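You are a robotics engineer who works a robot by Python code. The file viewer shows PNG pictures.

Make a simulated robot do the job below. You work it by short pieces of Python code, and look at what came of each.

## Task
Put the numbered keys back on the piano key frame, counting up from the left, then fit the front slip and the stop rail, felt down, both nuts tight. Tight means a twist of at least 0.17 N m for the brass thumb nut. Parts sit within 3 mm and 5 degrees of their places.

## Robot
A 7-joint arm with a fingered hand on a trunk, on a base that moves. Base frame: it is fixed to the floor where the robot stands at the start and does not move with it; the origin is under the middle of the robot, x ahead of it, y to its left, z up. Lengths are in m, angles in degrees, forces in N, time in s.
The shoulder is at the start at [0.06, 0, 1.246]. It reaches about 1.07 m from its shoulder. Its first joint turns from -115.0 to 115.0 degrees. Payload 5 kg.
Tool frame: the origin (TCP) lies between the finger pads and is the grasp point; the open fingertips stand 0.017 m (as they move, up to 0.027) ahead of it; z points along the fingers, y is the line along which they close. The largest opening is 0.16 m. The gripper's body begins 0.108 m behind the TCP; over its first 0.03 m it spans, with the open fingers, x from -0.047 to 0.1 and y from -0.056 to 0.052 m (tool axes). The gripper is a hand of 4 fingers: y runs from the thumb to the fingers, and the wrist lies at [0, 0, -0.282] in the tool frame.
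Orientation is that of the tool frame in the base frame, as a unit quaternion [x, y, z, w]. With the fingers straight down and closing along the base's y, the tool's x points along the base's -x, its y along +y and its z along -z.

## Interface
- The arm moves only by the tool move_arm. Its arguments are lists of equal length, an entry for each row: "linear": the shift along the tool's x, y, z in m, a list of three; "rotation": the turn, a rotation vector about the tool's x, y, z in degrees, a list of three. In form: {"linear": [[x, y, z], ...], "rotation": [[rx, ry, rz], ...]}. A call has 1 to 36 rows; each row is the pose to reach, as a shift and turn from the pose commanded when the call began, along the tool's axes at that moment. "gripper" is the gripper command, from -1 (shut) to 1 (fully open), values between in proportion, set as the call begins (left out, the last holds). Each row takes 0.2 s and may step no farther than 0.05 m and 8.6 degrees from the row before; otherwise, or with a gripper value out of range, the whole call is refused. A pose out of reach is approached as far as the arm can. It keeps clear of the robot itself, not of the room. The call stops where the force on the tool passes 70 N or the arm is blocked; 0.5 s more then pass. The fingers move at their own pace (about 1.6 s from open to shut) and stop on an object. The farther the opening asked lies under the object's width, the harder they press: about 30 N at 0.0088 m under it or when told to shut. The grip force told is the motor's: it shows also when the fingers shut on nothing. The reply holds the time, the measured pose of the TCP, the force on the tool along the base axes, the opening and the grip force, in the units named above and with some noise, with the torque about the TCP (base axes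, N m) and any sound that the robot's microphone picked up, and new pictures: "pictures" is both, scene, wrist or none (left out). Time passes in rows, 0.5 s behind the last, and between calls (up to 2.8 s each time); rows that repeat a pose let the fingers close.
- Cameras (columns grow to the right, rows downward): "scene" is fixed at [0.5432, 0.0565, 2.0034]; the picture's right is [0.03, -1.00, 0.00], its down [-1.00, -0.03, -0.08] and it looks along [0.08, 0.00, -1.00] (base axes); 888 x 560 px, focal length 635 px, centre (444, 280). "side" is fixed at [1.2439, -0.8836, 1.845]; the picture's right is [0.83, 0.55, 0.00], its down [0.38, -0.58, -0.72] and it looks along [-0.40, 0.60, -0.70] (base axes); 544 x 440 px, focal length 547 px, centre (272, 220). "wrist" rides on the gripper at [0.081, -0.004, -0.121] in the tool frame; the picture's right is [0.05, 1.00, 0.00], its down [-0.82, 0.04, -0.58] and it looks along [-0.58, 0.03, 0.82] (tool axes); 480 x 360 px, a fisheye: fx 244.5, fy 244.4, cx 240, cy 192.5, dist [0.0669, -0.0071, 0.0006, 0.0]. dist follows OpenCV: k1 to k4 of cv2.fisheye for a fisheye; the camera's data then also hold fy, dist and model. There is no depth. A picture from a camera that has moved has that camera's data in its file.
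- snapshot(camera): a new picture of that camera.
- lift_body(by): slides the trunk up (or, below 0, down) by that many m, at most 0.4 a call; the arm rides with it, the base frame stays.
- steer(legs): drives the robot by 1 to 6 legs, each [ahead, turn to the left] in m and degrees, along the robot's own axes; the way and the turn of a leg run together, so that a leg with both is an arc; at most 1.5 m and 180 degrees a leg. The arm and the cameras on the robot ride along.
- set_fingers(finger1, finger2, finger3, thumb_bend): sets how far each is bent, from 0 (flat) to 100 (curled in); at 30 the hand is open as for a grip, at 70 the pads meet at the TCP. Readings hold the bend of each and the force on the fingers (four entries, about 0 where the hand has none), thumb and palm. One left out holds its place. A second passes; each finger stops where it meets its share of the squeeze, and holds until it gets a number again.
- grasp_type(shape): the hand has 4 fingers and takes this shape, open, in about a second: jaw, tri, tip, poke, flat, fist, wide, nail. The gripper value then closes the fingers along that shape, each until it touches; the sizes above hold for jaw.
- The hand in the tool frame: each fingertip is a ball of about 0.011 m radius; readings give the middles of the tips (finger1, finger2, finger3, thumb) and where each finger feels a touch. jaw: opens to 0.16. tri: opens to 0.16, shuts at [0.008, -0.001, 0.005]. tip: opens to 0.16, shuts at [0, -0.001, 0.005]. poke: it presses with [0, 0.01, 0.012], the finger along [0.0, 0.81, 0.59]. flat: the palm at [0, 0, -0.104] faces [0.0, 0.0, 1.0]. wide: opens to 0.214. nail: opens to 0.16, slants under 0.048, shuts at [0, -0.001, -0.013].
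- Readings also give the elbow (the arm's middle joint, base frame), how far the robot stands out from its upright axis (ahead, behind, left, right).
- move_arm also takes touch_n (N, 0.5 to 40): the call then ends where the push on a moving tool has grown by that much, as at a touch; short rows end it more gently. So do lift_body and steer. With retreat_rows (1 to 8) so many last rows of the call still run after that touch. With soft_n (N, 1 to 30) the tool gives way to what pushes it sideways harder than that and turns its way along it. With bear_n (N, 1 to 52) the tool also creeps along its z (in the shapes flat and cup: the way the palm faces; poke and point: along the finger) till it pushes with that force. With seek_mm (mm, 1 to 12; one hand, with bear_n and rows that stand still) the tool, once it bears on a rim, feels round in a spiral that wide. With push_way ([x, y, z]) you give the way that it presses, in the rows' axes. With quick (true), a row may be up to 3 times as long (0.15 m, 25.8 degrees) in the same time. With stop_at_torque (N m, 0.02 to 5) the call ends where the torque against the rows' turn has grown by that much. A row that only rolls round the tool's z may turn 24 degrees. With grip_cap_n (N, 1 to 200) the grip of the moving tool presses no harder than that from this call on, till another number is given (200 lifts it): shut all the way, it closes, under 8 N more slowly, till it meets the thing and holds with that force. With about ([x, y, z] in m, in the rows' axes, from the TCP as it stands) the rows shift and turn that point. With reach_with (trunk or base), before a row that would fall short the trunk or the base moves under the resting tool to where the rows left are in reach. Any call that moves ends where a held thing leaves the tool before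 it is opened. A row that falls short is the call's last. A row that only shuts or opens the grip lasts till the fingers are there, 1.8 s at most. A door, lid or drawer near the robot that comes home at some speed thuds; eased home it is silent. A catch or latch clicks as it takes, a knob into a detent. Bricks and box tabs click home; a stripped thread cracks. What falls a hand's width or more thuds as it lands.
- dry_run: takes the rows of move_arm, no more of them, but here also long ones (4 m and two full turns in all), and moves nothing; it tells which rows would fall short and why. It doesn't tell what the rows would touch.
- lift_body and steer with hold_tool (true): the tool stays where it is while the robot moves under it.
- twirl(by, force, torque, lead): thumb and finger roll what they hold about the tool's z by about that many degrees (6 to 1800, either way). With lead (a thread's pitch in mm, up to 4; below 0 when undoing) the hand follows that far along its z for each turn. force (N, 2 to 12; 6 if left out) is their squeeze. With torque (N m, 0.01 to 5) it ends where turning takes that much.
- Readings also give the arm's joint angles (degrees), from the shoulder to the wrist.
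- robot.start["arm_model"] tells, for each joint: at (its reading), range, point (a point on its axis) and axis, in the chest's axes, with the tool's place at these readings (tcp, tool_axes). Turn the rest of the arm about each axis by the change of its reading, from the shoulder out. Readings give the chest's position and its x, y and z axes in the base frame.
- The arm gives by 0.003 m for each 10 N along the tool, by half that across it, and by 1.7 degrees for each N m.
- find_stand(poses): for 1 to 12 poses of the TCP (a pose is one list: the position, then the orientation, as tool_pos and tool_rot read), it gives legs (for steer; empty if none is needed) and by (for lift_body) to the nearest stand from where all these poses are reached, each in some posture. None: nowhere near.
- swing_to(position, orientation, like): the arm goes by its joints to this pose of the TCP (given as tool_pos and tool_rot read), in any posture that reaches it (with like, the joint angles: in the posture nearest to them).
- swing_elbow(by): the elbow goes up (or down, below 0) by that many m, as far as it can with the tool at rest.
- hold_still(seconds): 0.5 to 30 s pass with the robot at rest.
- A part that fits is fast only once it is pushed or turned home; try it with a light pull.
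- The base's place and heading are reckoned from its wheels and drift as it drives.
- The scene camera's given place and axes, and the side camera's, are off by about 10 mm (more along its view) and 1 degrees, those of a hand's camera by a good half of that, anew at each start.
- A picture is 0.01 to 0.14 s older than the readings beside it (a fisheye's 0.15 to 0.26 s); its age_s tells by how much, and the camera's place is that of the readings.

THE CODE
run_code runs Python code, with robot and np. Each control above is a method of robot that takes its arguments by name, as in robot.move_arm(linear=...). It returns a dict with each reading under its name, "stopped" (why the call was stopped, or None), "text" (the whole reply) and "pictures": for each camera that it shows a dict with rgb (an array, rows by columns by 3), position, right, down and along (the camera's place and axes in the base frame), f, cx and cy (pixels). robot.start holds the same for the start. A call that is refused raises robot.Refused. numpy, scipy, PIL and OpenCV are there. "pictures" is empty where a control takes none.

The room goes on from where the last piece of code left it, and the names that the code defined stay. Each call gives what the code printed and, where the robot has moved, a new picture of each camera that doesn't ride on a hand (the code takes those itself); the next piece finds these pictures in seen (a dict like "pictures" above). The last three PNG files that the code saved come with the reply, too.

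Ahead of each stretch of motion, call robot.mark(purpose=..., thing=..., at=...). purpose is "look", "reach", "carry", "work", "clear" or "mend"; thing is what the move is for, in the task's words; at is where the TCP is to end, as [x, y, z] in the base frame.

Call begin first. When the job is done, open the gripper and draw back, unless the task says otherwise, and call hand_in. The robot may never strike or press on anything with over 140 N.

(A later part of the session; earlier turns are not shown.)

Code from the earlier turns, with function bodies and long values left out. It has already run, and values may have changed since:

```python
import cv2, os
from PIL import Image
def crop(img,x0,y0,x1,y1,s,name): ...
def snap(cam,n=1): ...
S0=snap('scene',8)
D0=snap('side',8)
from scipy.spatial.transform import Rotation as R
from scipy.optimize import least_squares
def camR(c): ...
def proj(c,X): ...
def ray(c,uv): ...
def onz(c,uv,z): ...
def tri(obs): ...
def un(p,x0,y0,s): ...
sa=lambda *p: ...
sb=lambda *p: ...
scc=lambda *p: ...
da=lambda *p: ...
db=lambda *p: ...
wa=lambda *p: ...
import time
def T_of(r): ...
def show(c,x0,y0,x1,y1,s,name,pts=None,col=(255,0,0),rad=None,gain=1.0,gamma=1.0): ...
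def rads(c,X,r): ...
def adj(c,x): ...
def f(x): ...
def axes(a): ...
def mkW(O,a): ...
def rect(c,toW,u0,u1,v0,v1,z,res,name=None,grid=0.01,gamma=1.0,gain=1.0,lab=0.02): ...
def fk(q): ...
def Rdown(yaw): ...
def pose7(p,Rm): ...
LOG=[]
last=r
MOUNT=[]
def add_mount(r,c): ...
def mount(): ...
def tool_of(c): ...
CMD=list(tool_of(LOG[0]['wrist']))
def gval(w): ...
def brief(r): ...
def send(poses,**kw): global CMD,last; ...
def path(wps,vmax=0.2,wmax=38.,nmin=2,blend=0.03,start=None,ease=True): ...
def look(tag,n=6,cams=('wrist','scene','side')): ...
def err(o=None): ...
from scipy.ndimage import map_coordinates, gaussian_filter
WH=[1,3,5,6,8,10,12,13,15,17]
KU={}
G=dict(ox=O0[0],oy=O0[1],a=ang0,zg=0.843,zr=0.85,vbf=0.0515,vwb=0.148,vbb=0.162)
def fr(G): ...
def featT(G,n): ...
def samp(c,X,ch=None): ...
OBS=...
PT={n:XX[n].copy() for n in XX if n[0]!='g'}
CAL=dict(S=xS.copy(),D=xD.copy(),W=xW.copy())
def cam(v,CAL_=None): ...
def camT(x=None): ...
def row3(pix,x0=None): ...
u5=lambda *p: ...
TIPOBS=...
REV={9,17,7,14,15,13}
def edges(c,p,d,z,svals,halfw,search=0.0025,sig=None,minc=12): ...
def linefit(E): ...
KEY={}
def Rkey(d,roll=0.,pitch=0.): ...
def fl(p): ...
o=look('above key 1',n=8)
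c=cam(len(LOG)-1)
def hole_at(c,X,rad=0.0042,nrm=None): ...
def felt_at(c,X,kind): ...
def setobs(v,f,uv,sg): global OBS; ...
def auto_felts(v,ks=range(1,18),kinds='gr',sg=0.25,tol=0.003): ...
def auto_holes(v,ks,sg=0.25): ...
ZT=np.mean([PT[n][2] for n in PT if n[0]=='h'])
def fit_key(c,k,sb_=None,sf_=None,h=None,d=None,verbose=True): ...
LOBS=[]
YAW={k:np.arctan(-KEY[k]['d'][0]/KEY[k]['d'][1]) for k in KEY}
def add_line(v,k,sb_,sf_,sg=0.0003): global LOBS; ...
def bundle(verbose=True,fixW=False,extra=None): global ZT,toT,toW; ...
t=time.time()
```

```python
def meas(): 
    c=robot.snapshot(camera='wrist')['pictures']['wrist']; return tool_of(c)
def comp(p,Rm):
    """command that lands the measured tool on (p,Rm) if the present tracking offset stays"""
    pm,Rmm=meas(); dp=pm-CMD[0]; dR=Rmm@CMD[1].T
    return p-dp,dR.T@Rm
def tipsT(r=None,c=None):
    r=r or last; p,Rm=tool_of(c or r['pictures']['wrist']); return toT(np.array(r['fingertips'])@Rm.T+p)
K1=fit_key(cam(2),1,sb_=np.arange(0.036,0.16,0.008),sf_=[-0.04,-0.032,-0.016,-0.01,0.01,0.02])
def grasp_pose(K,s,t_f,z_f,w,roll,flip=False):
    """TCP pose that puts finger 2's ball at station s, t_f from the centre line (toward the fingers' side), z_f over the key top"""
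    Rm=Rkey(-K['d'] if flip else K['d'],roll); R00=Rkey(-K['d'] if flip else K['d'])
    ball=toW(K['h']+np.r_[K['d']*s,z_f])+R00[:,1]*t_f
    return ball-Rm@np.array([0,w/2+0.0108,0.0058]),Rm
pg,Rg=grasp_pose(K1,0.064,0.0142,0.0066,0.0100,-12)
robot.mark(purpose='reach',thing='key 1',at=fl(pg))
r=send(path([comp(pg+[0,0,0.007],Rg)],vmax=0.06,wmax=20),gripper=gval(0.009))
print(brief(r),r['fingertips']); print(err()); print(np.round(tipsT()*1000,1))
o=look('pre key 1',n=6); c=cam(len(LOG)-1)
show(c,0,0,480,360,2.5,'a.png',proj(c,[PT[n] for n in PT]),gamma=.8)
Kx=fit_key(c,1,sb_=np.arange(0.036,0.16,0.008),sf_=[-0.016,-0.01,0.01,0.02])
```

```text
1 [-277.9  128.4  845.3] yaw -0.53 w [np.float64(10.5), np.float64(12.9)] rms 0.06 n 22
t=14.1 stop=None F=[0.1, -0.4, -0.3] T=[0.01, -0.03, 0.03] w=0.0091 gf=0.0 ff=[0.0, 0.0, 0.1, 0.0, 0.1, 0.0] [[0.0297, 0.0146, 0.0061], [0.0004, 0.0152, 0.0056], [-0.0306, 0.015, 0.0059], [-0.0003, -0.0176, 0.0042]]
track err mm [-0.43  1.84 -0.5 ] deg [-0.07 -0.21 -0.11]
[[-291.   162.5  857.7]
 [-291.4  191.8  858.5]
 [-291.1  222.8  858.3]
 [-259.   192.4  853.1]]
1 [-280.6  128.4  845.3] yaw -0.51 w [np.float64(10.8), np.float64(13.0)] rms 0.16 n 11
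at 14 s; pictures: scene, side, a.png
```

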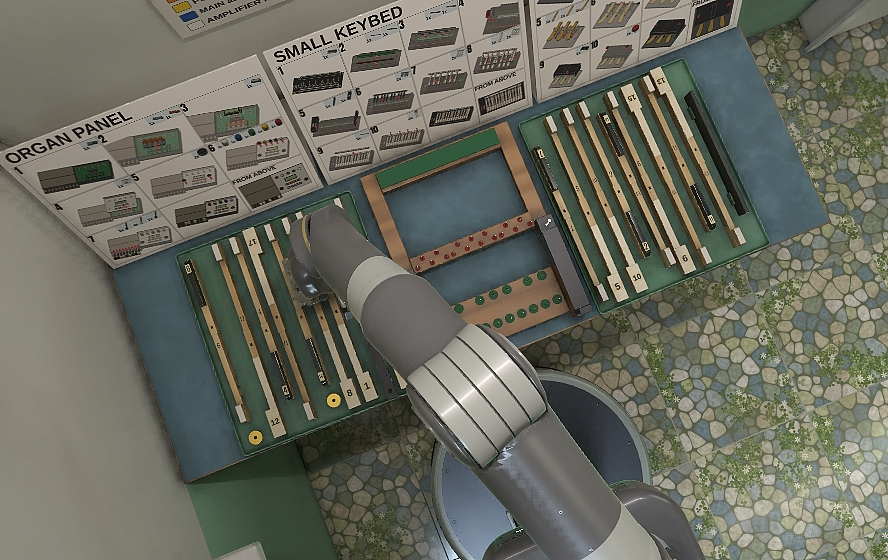

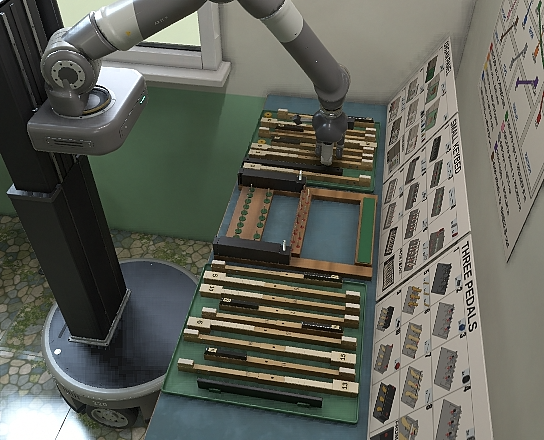

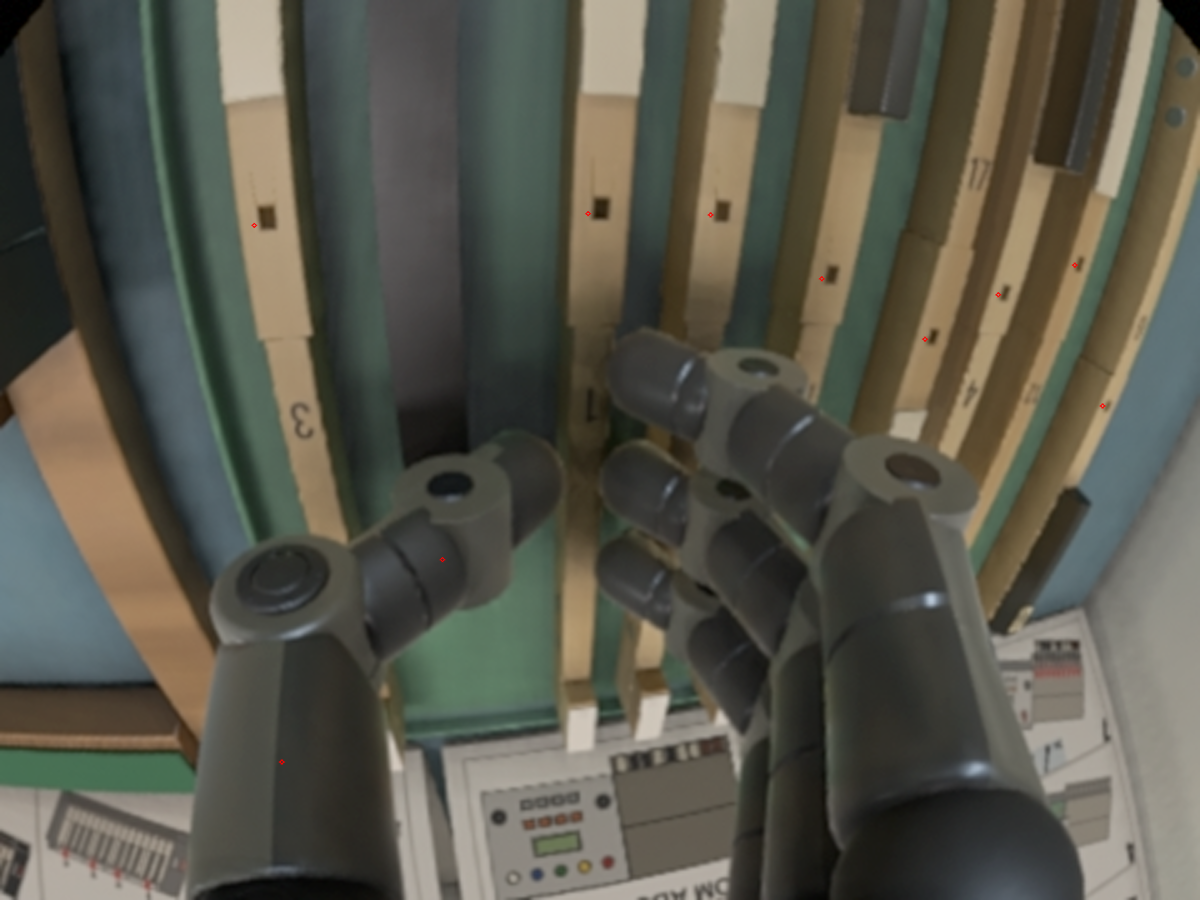

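```python
LOG.pop()
o=look('pre key 1',n=6); c=cam(len(LOG)-1); print(err(o)); print(np.round(tipsT(c=o['wrist'])*1000,1))
show(c,0,0,480,360,2.5,'a.png',proj(c,[PT[n] for n in PT]),gamma=.8)
Kx=fit_key(c,1,sb_=np.arange(0.036,0.16,0.008),sf_=[-0.016,-0.01,0.01,0.02])
for k in (3,1,8,16,17,4): print(k,np.round((toT(hole_at(c,PT['h%d'%k]))-toT(PT['h%d'%k]))*1000,2))
```

```text
track err mm [-0.43  1.84 -0.5 ] deg [-0.07 -0.21 -0.11]
[[-291.   162.5  857.7]
 [-291.4  191.8  858.5]
 [-291.1  222.8  858.3]
 [-259.   192.4  853.1]]
1 [-280.6  128.4  845.3] yaw -0.51 w [np.float64(10.8), np.float64(13.0)] rms 0.16 n 11
3 [-3.1 -1.3  0. ]
1 [-2.87 -1.08  0.  ]
8 [-2.89 -0.92  0.  ]
16 [-2.75 -1.19  0.  ]
17 [-3.03 -0.84  0.  ]
4 [-2.93 -0.78  0.  ]
at 14 s; pictures: a.png
```

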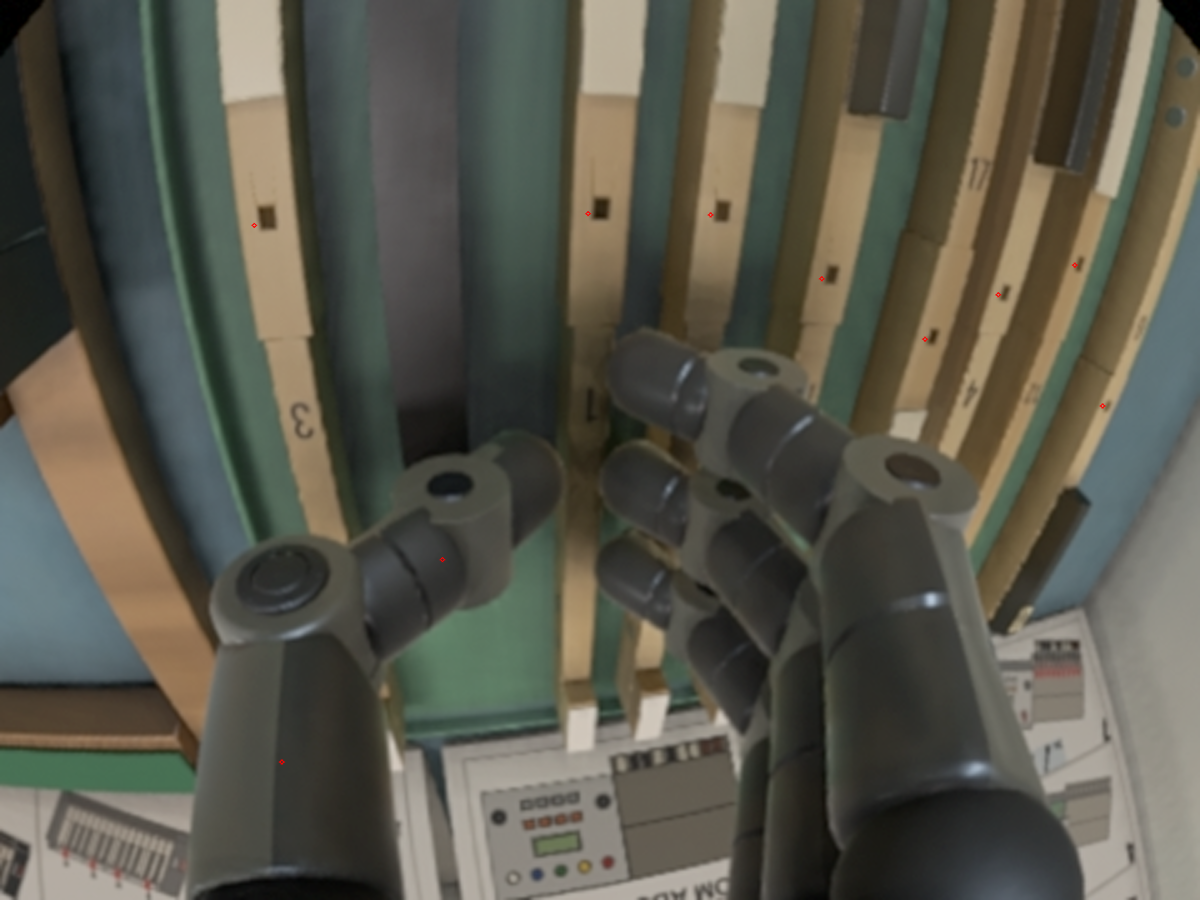

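```python
print(last['text'])
def shift(a,b,box):
    x0,y0,x1,y1=box; A=cv2.cvtColor(a[y0:y1,x0:x1],cv2.COLOR_RGB2GRAY).astype(np.float32); B=cv2.cvtColor(b[y0:y1,x0:x1],cv2.COLOR_RGB2GRAY).astype(np.float32)
    M=np.eye(2,3,dtype=np.float32); cc,M=cv2.findTransformECC(A,B,M,cv2.MOTION_TRANSLATION,(3,100,1e-6),None,3); return round(cc,3),M[:,2]
for i in range(1,len(LOG)):
    print(i,'side base',shift(LOG[0]['side']['rgb'],LOG[i]['side']['rgb'],(45,330,120,430)),'column',shift(LOG[0]['side']['rgb'],LOG[i]['side']['rgb'],(0,160,110,230)),'chest',shift(LOG[0]['side']['rgb'],LOG[i]['side']['rgb'],(25,122,135,160)))
for o in LOG:
    r_=o['r']; Rc=np.array(r_['chest axes']).T; p,Rm,_=fk(r_['joint angles']); p=Rc@p+r_['chest position']; Rm=Rc@Rm
    pm,Rmm=tool_of(o['wrist']); print(o['tag'],r_['joint angles'],np.round((toT(p)-toT(pm))*1000,1),np.round(R.from_matrix(Rmm.T@Rm).as_rotvec(degrees=True),2), np.round((np.array(r_['tool_pos'])-pm)*1000,1))
print([np.round(m[1]*1000,1) for m in MOUNT])
print([np.round(R.from_matrix(m[0]@mount()[0].T).as_rotvec(degrees=True),2) for m in MOUNT])
```

```text
time_s: 14.1
tool_pos: [0.6569, 0.275, 0.8618]
tool_rot: [-0.2, 0.974, 0.103, -0.018]
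contact_force: [0.1, -0.4, -0.3]
wrist_torque: [0.01, -0.03, 0.03]
grip_width: 0.0091
gripper_force: 0.0
shape: jaw
bend: [68.0, 68.0, 68.0, 68.0]
finger forces: [0.0, 0.0, 0.1, 0.0, 0.1, 0.0]
fingertips: [[0.0297, 0.0146, 0.0061], [0.0004, 0.0152, 0.0056], [-0.0306, 0.015, 0.0059], [-0.0003, -0.0176, 0.0042]]
joint angles: [-14.1, 56.2, 5.5, 87.6, 2.4, 38.1, -90.9]
elbow: [0.4963, 0.0258, 1.4291]
joints allow a turn about the tool's z of: [310.0, -120.0]
trunk travel left (down, up): [-0.855, 0.135]
robot x, y, heading: [0.1787, -0.2201, 25.0]
stands out: [0.696, 0.302, 0.345, 0.345]
chest position: [0.1795, -0.2184, 1.2466]
chest axes: [[0.9058, 0.4236, -0.0001], [-0.4236, 0.9058, -0.0001], [0.0, 0.0001, 1.0]]
1 side base (0.924, array([ 0.003 , -0.2532], dtype=float32)) column (0.984, array([ 0.0924, -0.1226], dtype=float32)) chest (0.991, array([-0.0085,  0.0838], dtype=float32))
2 side base (0.925, array([-0.0063, -0.2496], dtype=float32)) column (0.982, array([ 0.1076, -0.1557], dtype=float32)) chest (0.984, array([ 0.0552, -0.0482], dtype=float32))
3 side base (0.999, array([ 0.0274, -0.0508], dtype=float32)) column (0.996, array([ 0.007 , -0.0751], dtype=float32)) chest (0.984, array([0.0809, 0.0773], dtype=float32))
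after drive [13.9, 20.3, -9.0, 116.0, -9.1, 51.3, -129.0] [-1.3  0.  -0. ] [-0.    0.01  0.01] [ 0.1 -0.  -0.5]
over frame [-1.7, 29.5, -4.7, 119.3, -4.8, 36.0, -103.6] [-1.1 -0.3  2.3] [0.11 0.01 0.03] [-0.8  0.9  1.4]
above key 1 [-26.7, 54.9, -5.2, 82.8, -6.3, 49.6, -81.9] [-2.3 -1.6  0.1] [-0.04  0.07 -0.02] [-0.   0.5  0.5]
pre key 1 [-14.1, 56.2, 5.5, 87.6, 2.4, 38.1, -90.9] [ 0.  -0.8  0.2] [0.02 0.07 0.13] [ 0.2 -1.1  1. ]
[array([  80.4,   -3.5, -121.8]), array([  80.5,   -3.1, -121.1]), array([  80.6,   -3.3, -120. ]), array([  79.9,   -1.9, -119.5])]
[array([-0.06, -0.04,  0.04]), array([-0.08,  0.  , -0.05]), array([ 0.03, -0.02,  0.05]), array([ 0.12,  0.07, -0.03])]
at 14 s; pictures: none, as the robot has not moved
```

```python
r=robot.hold_still(seconds=0.5); last=r; print(r['tool_pos'],r['tool_rot'],r['joint angles'],r['time_s'])
print(LOG[3]['wrist']['position'],LOG[3]['wrist']['right'],LOG[3]['wrist']['along'])
o=look('pre key 1 b',n=6); c=cam(len(LOG)-1); print(o['wrist']['position'],o['wrist']['right'],o['wrist']['along'],o['wrist']['age_s']); print(err(o))
print(shift(LOG[3]['wrist']['rgb'],o['wrist']['rgb'],(80,20,400,120)))
for k in (3,1,8,16,17,4): print(k,np.round((toT(hole_at(c,PT['h%d'%k]))-toT(PT['h%d'%k]))*1000,2))
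```

```text
[0.6571, 0.2748, 0.8618] [-0.2, 0.974, 0.103, -0.018] [-14.1, 56.2, 5.5, 87.6, 2.4, 38.1, -91.0] 14.6
[0.5933 0.2187 0.9778] [-0.4342  0.8772  0.205 ] [ 0.4558  0.4102 -0.7899]
[0.5935 0.2184 0.9778] [-0.4341  0.8772  0.2051] [ 0.4558  0.4102 -0.7899] 0.231
track err mm [-0.5   1.5  -0.57] deg [-0.07 -0.21 -0.1 ]
(0.998, array([-1.1289,  0.0307], dtype=float32))
3 [-2.15 -1.26  0.  ]
1 [-1.91 -1.07  0.  ]
8 [-1.82 -0.88  0.  ]
16 [-1.6  -1.23  0.  ]
17 [-1.67 -0.85  0.  ]
4 [-1.6  -0.75  0.  ]
at 15 s; pictures: scene, side
```

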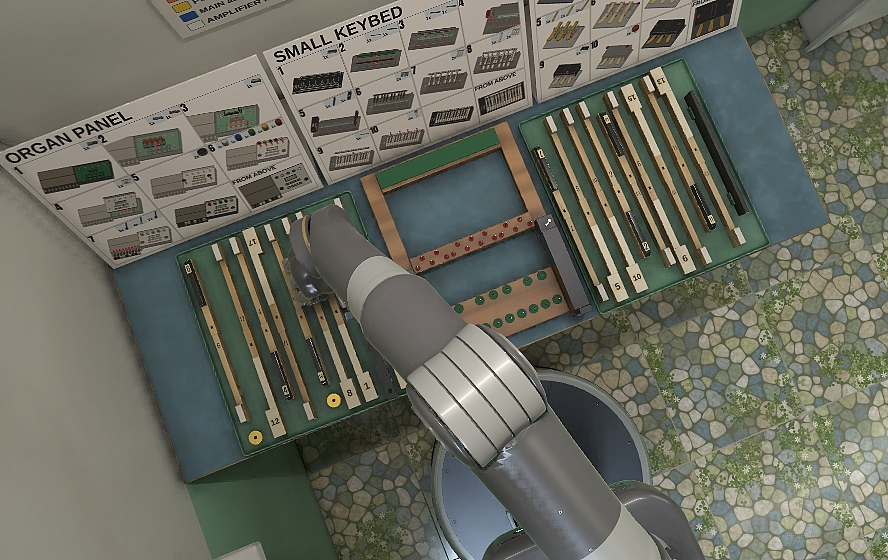

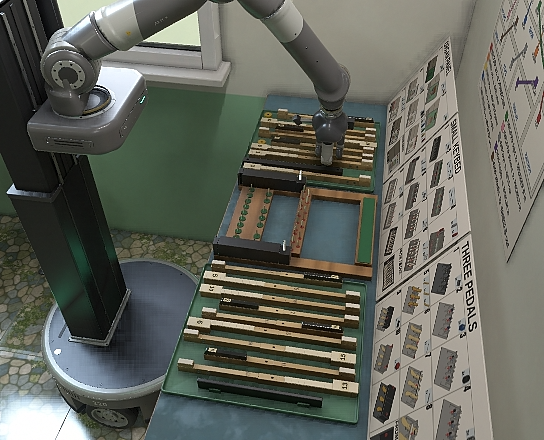

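```python
DV={}   # per view: world translation and small rotation (about the camera) of the hand camera
def wadj(c,x):
    c2=dict(c); M2=R.from_rotvec(x[3:6]).as_matrix()@camR(c); c2['position']=np.array(c['position'])+x[:3]
    c2['right'],c2['down'],c2['along']=M2.T; return c2
def cam(v,CAL_=None):
    C=CAL_ or CAL
    if v=='S': return adj(S0,C['S'])
    if v=='D': return adj(D0,C['D'])
    return wadj(adj(LOG[v]['wrist'],C['W']),C.get(v,DV.get(v,np.zeros(6))))
def toolv(v):
    """tool pose as the view's landmarks give it"""
    c=cam(v); cT=camT(); Rt=camR(c)@camR(cT).T; return c['position']-Rt@cT['position'],Rt
VS={}
def bundle(verbose=True,fixW=False,extra=None):
    gk=list(G); pk=[n for n in PT if any(o[1]==('p',n) for o in OBS)]; yk=sorted({l[1] for l in LOBS})
    views=sorted({o[0] for o in OBS}|{l[0] for l in LOBS},key=str); byv={v:[o for o in OBS if o[0]==v] for v in views}
    wv=[v for v in views if not isinstance(v,str)]; n0=len(gk); n1=n0+18+6*len(wv)
    def unp(x):
        g=dict(zip(gk,x[:n0])); C=dict(S=x[n0:n0+6],D=x[n0+6:n0+12],W=CAL['W'] if fixW else x[n0+12:n0+18])
        for i,v in enumerate(wv): C[v]=x[n0+18+6*i:n0+24+6*i]
        return g,C,dict(zip(pk,x[n1+len(yk):].reshape(-1,3))),dict(zip(yk,x[n1:n1+len(yk)]))
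    cT0=camT(np.zeros(6)); rl=[ray(cam(l[0]),l[2])@camR(cam(l[0])) for l in LOBS]
    def f(x,split=False):
        g,C,Pn,Y=unp(x); tw,tt=fr(g); r=[]; d={}; cs={v:cam(v,C) for v in views}; Ms={v:camR(cs[v]) for v in views}
        for v in views:
            if not byv[v]: continue
            X=np.array([Pn[o[1][1]] if o[1][0]=='p' else tw(featT(g,o[1])) for o in byv[v]])
            e=proj(cs[v],X)-np.array([o[2] for o in byv[v]]); d[v]=e
            r.append((e/np.array([o[3] for o in byv[v]])[:,None]).ravel())
        for l,dc in zip(LOBS,rl):
            h=Pn['h%d'%l[1]]; D=dc@Ms[l[0]].T; p=cs[l[0]]['position']; Q=p+D*((h[2]-p[2])/D[:,2])[:,None]
            y=Y[l[1]]; e=(tt(Q)-tt(h))[:,:2]@np.array([np.cos(y),np.sin(y)]); r.append(e/l[3]); d[('L',l[0])]=np.r_[d.get(('L',l[0]),[]),e*1000]
        e=proj(adj(cT0,C['W']),[t[0] for t in TIPOBS])-np.array([t[1] for t in TIPOBS]); d['tips']=e
        r.append((e/np.array([t[2] for t in TIPOBS])[:,None]).ravel())
        if split: return d
        for grp in ([n for n in pk if n[0]=='h'],['nut1','nut2'],['railh1','railh2']):
            z=np.array([Pn[k][2] for k in grp]); r.append((z-z.mean())/0.0002)
        for v in wv: r.append(C[v]/np.array([.001,.001,.001,.002,.002,.002])/VS.get(v,1.))
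        sg=np.array([.02,.02,.015,.015,.015,.03]); r+= [C['S']/sg,C['D']/sg,x[n0+12:n0+18]/np.array([.006,.006,.008,.01,.01,.01])]
        if extra: r.append(np.atleast_1d(extra(g,C,Pn)))
        return np.concatenate(r)
    x0=np.r_[[G[k] for k in gk],CAL['S'],CAL['D'],CAL['W'],np.ravel([DV.get(v,np.zeros(6)) for v in wv]),[YAW[k] for k in yk],np.ravel([PT[n] for n in pk])]
    s=least_squares(f,x0,loss='soft_l1',f_scale=1.5,x_scale=0.001,max_nfev=25)
    g,C,Pn,Y=unp(s.x); G.update(g); CAL.update({k:C[k] for k in 'SDW'}); DV.update({v:C[v] for v in wv}); PT.update(Pn); YAW.update(Y)
    cov=np.linalg.inv(s.jac.T@s.jac); sd=np.sqrt(np.diag(cov))
    global toW,toT,ZT; toW,toT=fr(G); ZT=np.mean([PT[n][2] for n in PT if n[0]=='h'])
    for k in yk: KEY[k]=dict(h=toT(PT['h%d'%k]),d=np.array([-np.sin(YAW[k]),np.cos(YAW[k])])*(-1 if k in REV else 1))
    if verbose:
        print('cost',round(s.cost,1),'n',len(s.fun),'ZT %.4f'%ZT); print(' '.join('%s=%.5f(%.5f)'%(k,G[k],e) for k,e in zip(gk,sd)),np.degrees(G['a']))
        print('W',CAL['W']*1000,'sd',sd[n0+12:n0+18]*1000,'cam in tool',camT()['position'])
        print({v:round(float(np.sqrt((e**2).mean())),2) for v,e in f(s.x,True).items()})
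        U,V=axes(G['a']); M=np.array([U,V,[0,0,1]])
        for v in wv: print(' view',v,'du,dv,dz',np.round(M@DV[v][:3]*1000,1),'deg',np.round(np.degrees(M@DV[v][3:]),2))
U,V=axes(G['a']); DV[4]=np.r_[U*0.0018+V*0.001,0,0,0]; VS[2]=1.5
print(auto_holes(4,[3,1,8,16,17,4,12]))
add_line(4,1,np.r_[0.036,np.arange(0.115,0.16,0.008)],[-0.016,-0.01,0.01,0.02],0.0003)
add_line(4,3,np.arange(0.036,0.07,0.012),[-0.016,-0.01,0.01,0.02])
bundle()
p,Rm=toolv(4); print(np.round(toT(np.array(last['fingertips'])@Rm.T+p)*1000,1)); print(KEY[1],KEY[8])
```

```text
[3, 1, 8, 16, 17, 4, 12]
cost 52.9 n 678 ZT 0.8457
ox=0.58796(0.00112) oy=-0.05355(0.00110) a=0.40882(0.00307) zg=0.84330(0.00126) zr=0.85651(0.00126) vbf=0.05076(0.00011) vwb=0.14637(0.00023) vbb=0.16030(0.00026) 23.42367996454785
W [ 2.19   -4.5352 -8.1259  5.8709 10.0644  6.9134] sd [0.8185 0.7482 1.1725 3.0686 2.3092 2.7693] cam in tool [ 0.0888 -0.0012 -0.1246]
{0: 0.14, 1: 0.24, 2: 0.06, 4: 0.08, 'D': 0.17, 'S': 0.08, ('L', 'S'): 0.12, ('L', 0): 0.12, ('L', 2): 0.14, ('L', 4): 0.06, 'tips': 0.71}
 view 0 du,dv,dz [-0.7  0.9 -0.9] deg [ 0.    0.04 -0.1 ]
 view 1 du,dv,dz [-0.1 -0.7  1.1] deg [0.01 0.03 0.02]
 view 2 du,dv,dz [-0.7 -0.4 -0.3] deg [-0.03 -0.03  0.03]
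 view 4 du,dv,dz [1. 0. 0.] deg [ 0.01 -0.02  0.03]
[[-289.4  164.6  857.7]
 [-289.8  193.9  858.5]
 [-289.6  224.9  858.3]
 [-257.4  194.6  853.1]]
{'h': array([-0.2781,  0.1291,  0.8457]), 'd': array([0.0078, 1.    ])} {'h': array([-0.3072,  0.1287,  0.8456]), 'd': array([0.0155, 0.9999])}
at 15 s; pictures: none, as the robot has not moved
```

```python
U,V=axes(G['a']); Z=np.array([0,0,1.])
pc,Rc=CMD[0].copy(),CMD[1].copy(); pv4=toolv(4)[0]; pm4=tool_of(LOG[4]['wrist'])[0]
rows=[(pc-U*0.0023*a-Z*b,Rc) for a,b in[(.4,.0005),(.8,.0015),(1,.0028)]]+[(pc-U*0.0023-Z*z,Rc) for z in np.arange(0.0035,0.0086,0.0005)]
r=send(rows,touch_n=1.5); print(r['text'])
pm=tool_of(r['pictures']['wrist'])[0]; print('moved',np.round((toT(pm)-toT(pm4))*1000,2))
```

```text
time_s: 17.6
tool_pos: [0.6564, 0.2792, 0.8524]
tool_rot: [-0.2, 0.974, 0.103, -0.018]
contact_force: [-0.8, -0.2, 1.2]
wrist_torque: [0.01, 0.01, 0.0]
grip_width: 0.0091
gripper_force: 0.2
shape: jaw
bend: [68.0, 68.0, 68.0, 68.0]
finger forces: [0.2, 0.1, 0.5, 0.0, 0.6, 0.1]
fingertips: [[0.0297, 0.0146, 0.0061], [0.0004, 0.0152, 0.0056], [-0.0306, 0.015, 0.0059], [-0.0003, -0.0176, 0.0042]]
touch: [-, -, [-0.0294, 0.0184, 0.0125], [0.0001, -0.0171, 0.0052]]
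joint angles: [-14.3, 57.3, 5.6, 86.9, 2.4, 37.5, -90.7]
elbow: [0.4991, 0.0298, 1.4235]
joints allow a turn about the tool's z of: [310.0, -120.0]
trunk travel left (down, up): [-0.855, 0.135]
robot x, y, heading: [0.1787, -0.2201, 25.0]
stands out: [0.697, 0.302, 0.345, 0.345]
chest position: [0.1794, -0.2184, 1.2466]
chest axes: [[0.9059, 0.4236, -0.0001], [-0.4236, 0.9059, -0.0001], [0.0, 0.0001, 1.0]]
moved [-1.05  0.32 -8.25]
at 18 s; pictures: scene, side
```

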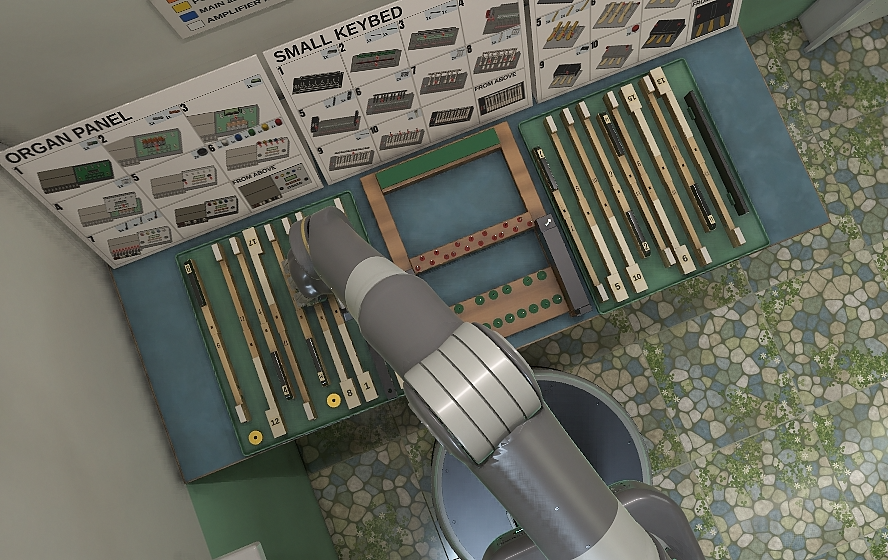

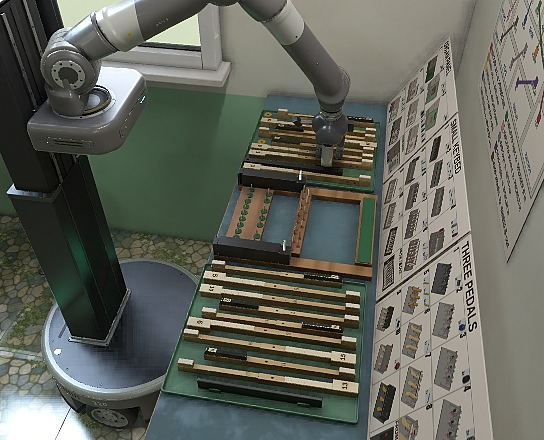

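```python
def locate(v,fixed_holes=(),felts=False,sig=(0.0015,0.003),verbose=True,lines=()):
    """pose correction of one hand view from known landmarks"""
    DV.setdefault(v,np.zeros(6))
    for it in range(3):
        c=cam(v); X=[];uv=[];sg=[];nm=[]
        for k in fixed_holes:
            q=hole_at(c,PT['h%d'%k])
            if q is not None and np.linalg.norm(q-PT['h%d'%k])<0.004: X.append(PT['h%d'%k]); uv.append(proj(c,q)[0]); sg.append(.25); nm.append('h%d'%k)
        for kind,k in (felts or []):
            P_=toW(featT(G,(kind,k))); q=felt_at(c,P_,kind)
            if q is not None and np.linalg.norm(q[0]-P_)<0.004 and q[2]<0.35: X.append(P_); uv.append(proj(c,q[0])[0]); sg.append(.3); nm.append(kind+str(k))
        if not X: print('no landmarks'); return
        X=np.array(X);uv=np.array(uv);sg=np.array(sg); c0=adj(LOG[v]['wrist'],CAL['W'])
        s=least_squares(lambda x:np.r_[((proj(wadj(c0,x),X)-uv)/sg[:,None]).ravel(),x[:3]/sig[0],x[3:]/sig[1]],DV[v],loss='soft_l1',x_scale=0.001)
        DV[v]=s.x
    e=proj(cam(v),X)-uv; M=np.array([U,V,Z])
    if verbose: print('view',v,nm,'rms px %.2f'%np.sqrt((e**2).mean()),'corr mm',np.round(M@DV[v][:3]*1000,1),'deg',np.round(np.degrees(M@DV[v][3:]),2))
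def vs_cmd(v):
    p,Rm=toolv(v); pc,Rc=LOG[v]['cmd']; M=np.array([U,V,Z])
    return 'true-cmd mm %s deg %s'%(np.round(M@(p-pc)*1000,1),np.round(M@R.from_matrix(Rm@Rc.T).as_rotvec(degrees=True),2))
o=look('at key 1',n=6); v=len(LOG)-1; locate(v,[3,8,16,17,4,12])
for i in (0,1,2,4,5): 
    if 'cmd' in LOG[i]: print(i,vs_cmd(i))
p,Rm=toolv(v); print(np.round(toT(np.array(last['fingertips'])@Rm.T+p)*1000,1))
c=cam(v); print(np.round((toT(hole_at(c,PT['h1']))-toT(PT['h1']))*1000,2))
show(c,120,40,400,320,4,'a.png',proj(c,[PT[n] for n in PT]),gamma=.7)
```

```text
view 5 ['h3', 'h8', 'h16', 'h17', 'h4', 'h12'] rms px 0.09 corr mm [-1.1  0.2  0.5] deg [0.02 0.   0.05]
1 true-cmd mm [-1.3  1.3  0.3] deg [ 0.34  0.13 -0.13]
2 true-cmd mm [-2.1  0.3  1.3] deg [-0.05  0.21 -0.15]
4 true-cmd mm [-0.9  0.7  0.9] deg [0.25 0.07 0.09]
5 true-cmd mm [-1.3  1.   1.7] deg [0.25 0.11 0.1 ]
[[-292.7  165.1  850. ]
 [-293.1  194.4  850.8]
 [-292.8  225.4  850.6]
 [-260.7  195.1  845.4]]
[-0.28  0.01  0.  ]
at 18 s; pictures: a.png
```

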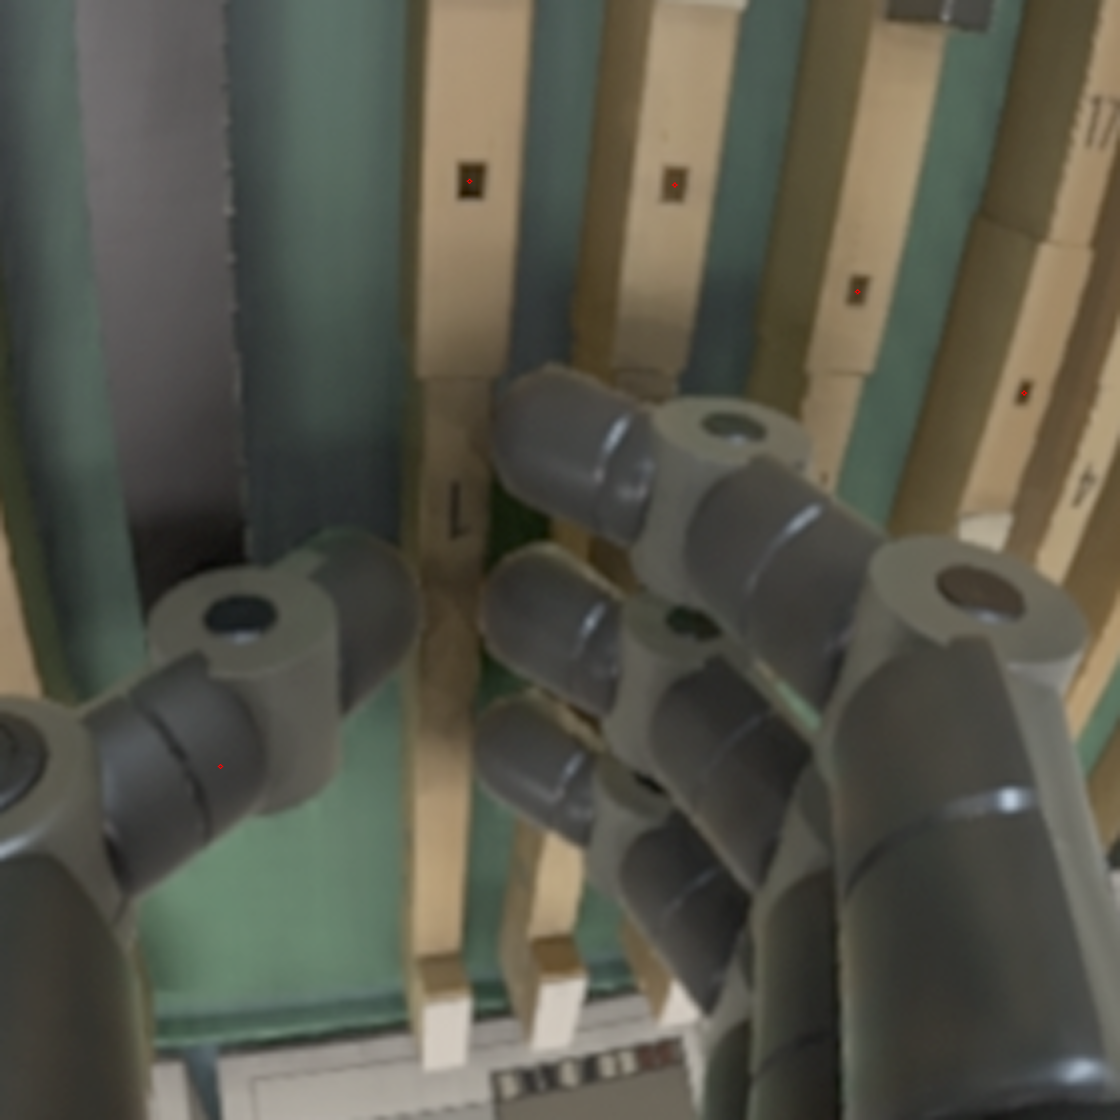

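```python
M_=np.array([U,V,Z])
CMD=[CMD[0]+M_.T@np.array([-1.2,0.9,0.9])/1000,R.from_rotvec(M_.T@np.array([0.25,0.11,0.05]),degrees=True).as_matrix()@CMD[1]]
def hold(n=1,**kw): return send([(CMD[0].copy(),CMD[1].copy())]*n,**kw)
r=hold(2,gripper=-1,grip_cap_n=8); print(brief(r),r['fingertips'],r.get('touch'))
robot.mark(purpose='carry',thing='key 1',at=fl(toW([KU[1],0.21,0.88])))
pc,Rc=CMD[0].copy(),CMD[1].copy()
r=send([(pc+Z*z,Rc) for z in(0.001,0.003,0.005,0.006,0.006)]); print(brief(r),r['fingertips'],r.get('touch'))
o=look('key 1 lifted',n=6); v=len(LOG)-1; locate(v,[3,8,16,17,4,12]); print(vs_cmd(v))
c=cam(v); show(c,120,40,400,320,4,'a.png',proj(c,[PT[n] for n in PT]),gamma=.7)
```

```text
t=18.5 stop=None F=[0.4, -0.2, 1.0] T=[0.01, -0.01, 0.03] w=0.0075 gf=8.2 ff=[2.0, 2.0, 1.8, 0.0, 5.4, 0.1] [[0.0305, 0.0146, 0.0072], [0.0004, 0.0138, 0.0058], [-0.0298, 0.0141, 0.0056], [0.0003, -0.0149, 0.004]] [[0.0301, 0.006, 0.0099], [-0.0002, 0.0061, 0.0101], [-0.0294, 0.0052, 0.0104], [0.0004, -0.0042, 0.0063]]
STOPPED stopped in row 5: the held thing left the tool; the commanded pose is now the measured one
t=20.1 stop=stopped in row 5: the held thing left the tool; the commanded pose is now the measured one F=[-0.2, 0.4, 0.6] T=[-0.04, -0.03, 0.03] w=0.0006 gf=8.5 ff=[0.0, 0.0, 0.3, 0.1, 0.0, 0.0] [[0.0303, 0.0088, 0.0055], [0.0003, 0.0113, 0.0054], [-0.0301, 0.0105, 0.0044], [-0.0005, -0.0081, 0.0018]] [None, None, [-0.0367, 0.0074, 0.017], None]
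view 6 ['h3', 'h8', 'h16', 'h17', 'h4', 'h12'] rms px 0.10 corr mm [-1.2 -0.9  0.2] deg [-0.01 -0.01  0.13]
true-cmd mm [-1.4 -0.9  0.2] deg [-0.01 -0.01  0.13]
at 20 s; pictures: scene, side, a.png
```

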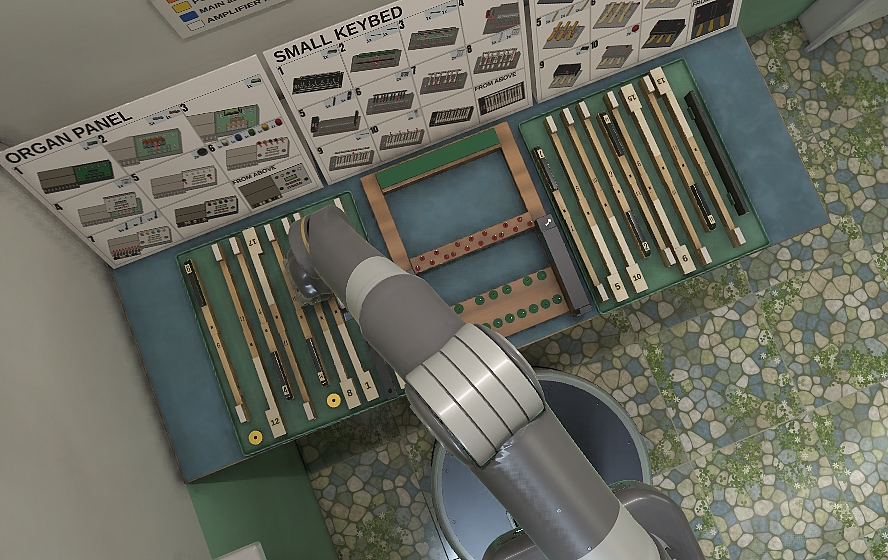

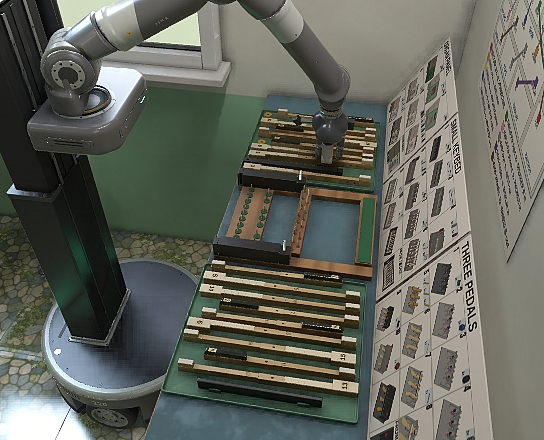

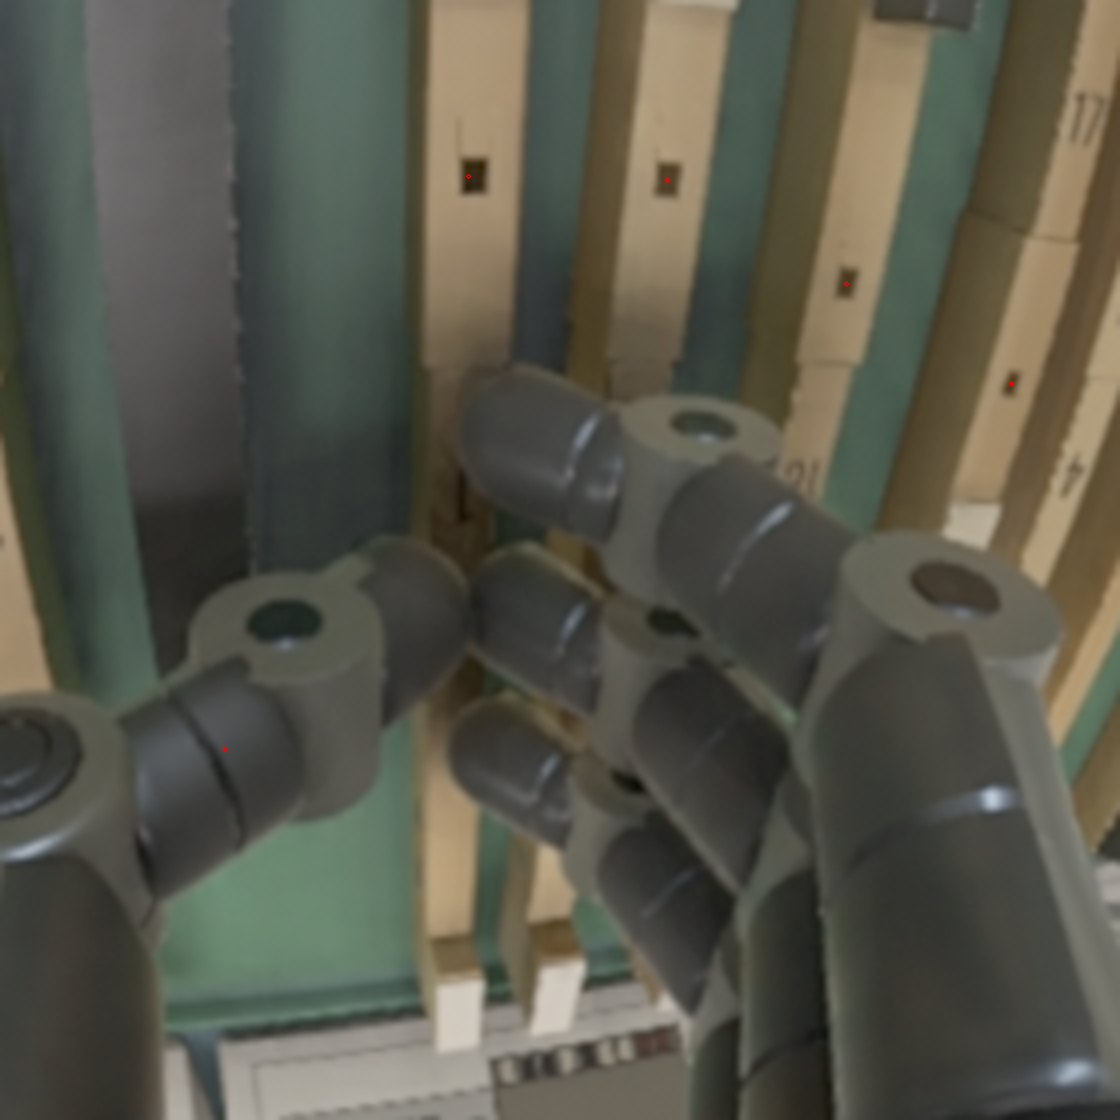

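```python
CMD=list(toolv(6)); c=cam(6)
hx=toT(hole_at(c,PT['h1'])); K1=fit_key(c,1,sb_=np.r_[np.arange(0.12,0.16,0.008)],sf_=[-0.016,-0.01,0.01,0.02],h=hx)
print(np.round(toT(np.array(last['fingertips'])@CMD[1].T+CMD[0])*1000,1))
def rectV(c,p0,dirh,s0,s1,z0,z1,res,name=None,gamma=.7):
    """picture of the upright plane through table point p0 along dirh"""
    ss=np.arange(s0,s1,res); zs=np.arange(z1,z0,-res); SS,ZZ=np.meshgrid(ss,zs)
    q=np.c_[p0[0]+SS.ravel()*dirh[0],p0[1]+SS.ravel()*dirh[1],ZZ.ravel()]; p=proj(c,toW(q)).astype(np.float32)
    im=cv2.remap(c['rgb'],p[:,0].reshape(SS.shape),p[:,1].reshape(SS.shape),cv2.INTER_CUBIC)
    im=np.clip(255*(im.astype(np.float32)/255)**gamma,0,255).astype(np.uint8)
    for k in range(int(np.ceil(z0/.002)),int(z1/.002)+1):
        y=int(round((z1-k*.002)/res)); cv2.line(im,(0,y),(10 if k%5==0 else 5,y),(255,255,0),1)
        if k%5==0: cv2.putText(im,'%d'%round(k*2),(12,y+4),0,0.38,(255,255,0),1,cv2.LINE_AA)
    for k in range(int(np.ceil(s0/.01)),int(s1/.01)+1):
        x=int(round((k*.01-s0)/res)); cv2.line(im,(x,0),(x,8),(255,255,0),1); cv2.putText(im,'%d'%(k*10),(x-10,20),0,0.38,(255,255,0),1,cv2.LINE_AA)
    if name: Image.fromarray(im).save(name)
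    return im
a=rectV(cam(4),KEY[16]['h']+[0.0062,0,0],KEY[16]['d'],-0.06,0.04,0.815,0.865,0.00012)
b=rectV(cam(1),KEY[3]['h']+[0.0065,0,0],KEY[3]['d'],-0.12,-0.02,0.815,0.865,0.00012)
Image.fromarray(np.vstack([a,b[:,:a.shape[1]]])).save('a.png')
# frame: upright plane through the row of white front pins and the row of balance pins
a=rectV(cam(1),[0,0],[1,0],-0.13,0.13,0.835,0.875,0.00022)
b=rectV(cam(1),[0,G['vwb']],[1,0],-0.13,0.13,0.845,0.895,0.00022)
d=rectV(cam(1),[0,G['vbf']],[1,0],-0.13,0.13,0.835,0.875,0.00022)
e=rectV(cam(1),[0,0.305],[1,0],-0.13,0.13,0.815,0.865,0.00022)
Image.fromarray(np.vstack([a,d,b,e])).save('b.png')
```

```text
1 [-278.8  129.   845.7] yaw 0.57 w [np.float64(10.9), np.float64(13.0)] rms 0.22 n 10
[[-286.6  164.3  854.1]
 [-288.9  194.3  854.9]
 [-287.8  224.7  855.9]
 [-269.2  195.1  854.4]]
at 20 s; pictures: a.png, b.png
```

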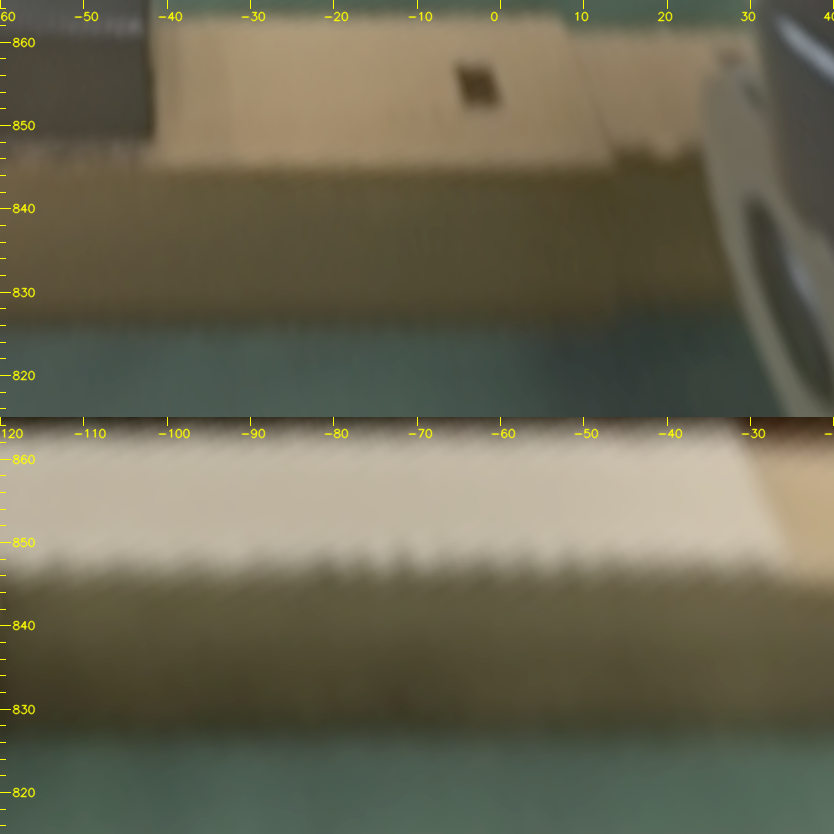

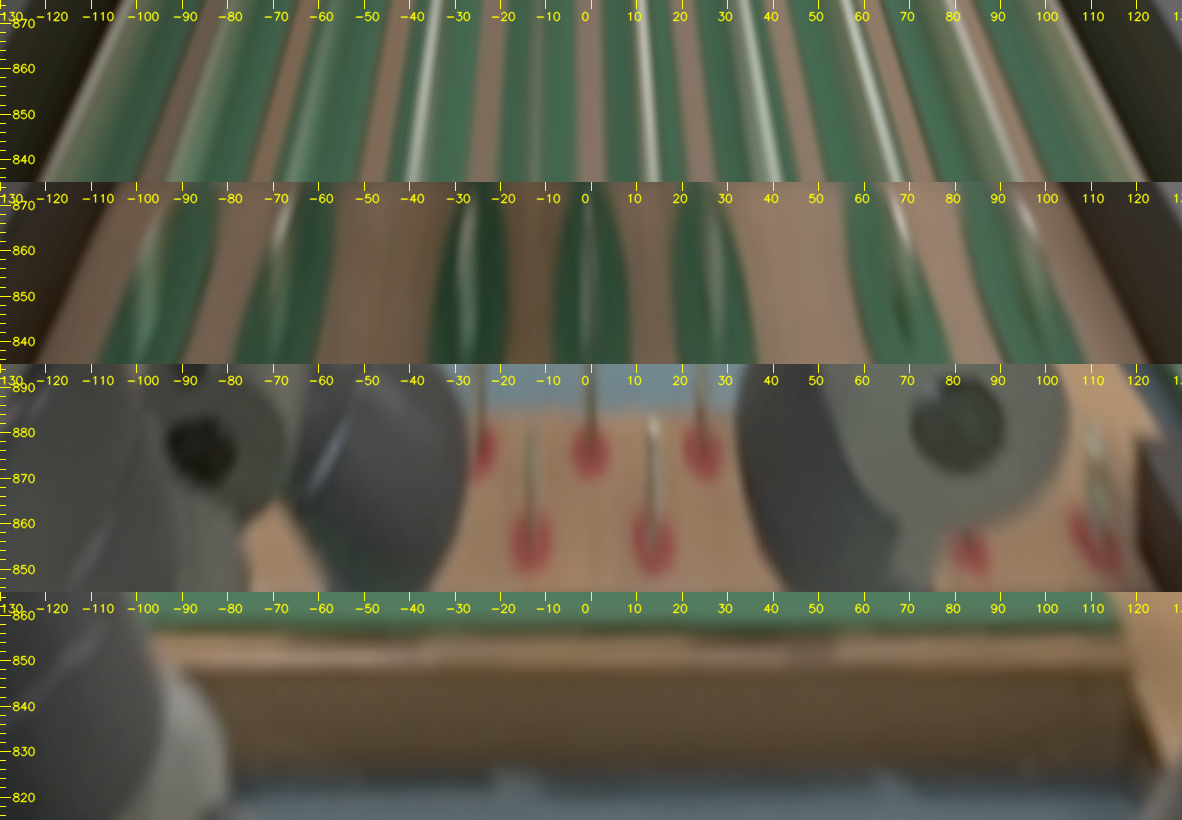

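```python
def on_vertical(c,uv,u,v):
    zs=np.arange(0.82,0.93,0.0001); e=np.linalg.norm(proj(c,toW(np.c_[np.full(len(zs),u),np.full(len(zs),v),zs]))-uv,axis=1); return round(zs[e.argmin()],4),round(e.min(),1)
c1=cam(1)
a=show(c1,100,30,220,115,9,None,gamma=.8); b=show(c1,260,35,380,120,9,None,gamma=.8)
Image.fromarray(np.vstack([a,b])).save('a.png')
def T3(*obs):
    X,e=tri([(cam(v),uv) for v,uv in obs]); return np.round(toT(X)*1000,1),e
print('back felt FL',T3(('S',sb(167,358)),('D',da(866,588)),(1,wa(745,678))))
print('back felt FR',T3(('S',sb(640,172)),('D',da(838,908)),(1,wa(385,668)),(0,wa(607,598))))
print('back felt BR',T3(('S',sb(616,111)),('D',da(898,914)),(1,wa(388,695)),(0,wa(605,626))))
show(cam('D'),225,160,320,265,10,'b.png',gamma=.6)
show(c1,40,0,150,215,5,'c.png',gamma=.6)
```

```text
back felt FL (array([-117.1,  308. ,  855.1]), [array([ 0.6, -0.4]), array([ 0.3, -0.4]), array([ 0.3, -0.8])])
back felt FR (array([117.3, 309.5, 854.1]), [array([-0.8, -0.3]), array([ 0.2, -0.4]), array([-1.4, -1. ]), array([0.1, 0. ])])
back felt BR (array([118.1, 338.4, 856.6]), [array([-0.2,  0.4]), array([ 0.4, -0.5]), array([ 0. , -0.2]), array([-0.8, -0.2])])
at 20 s; pictures: a.png, b.png, c.png
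```

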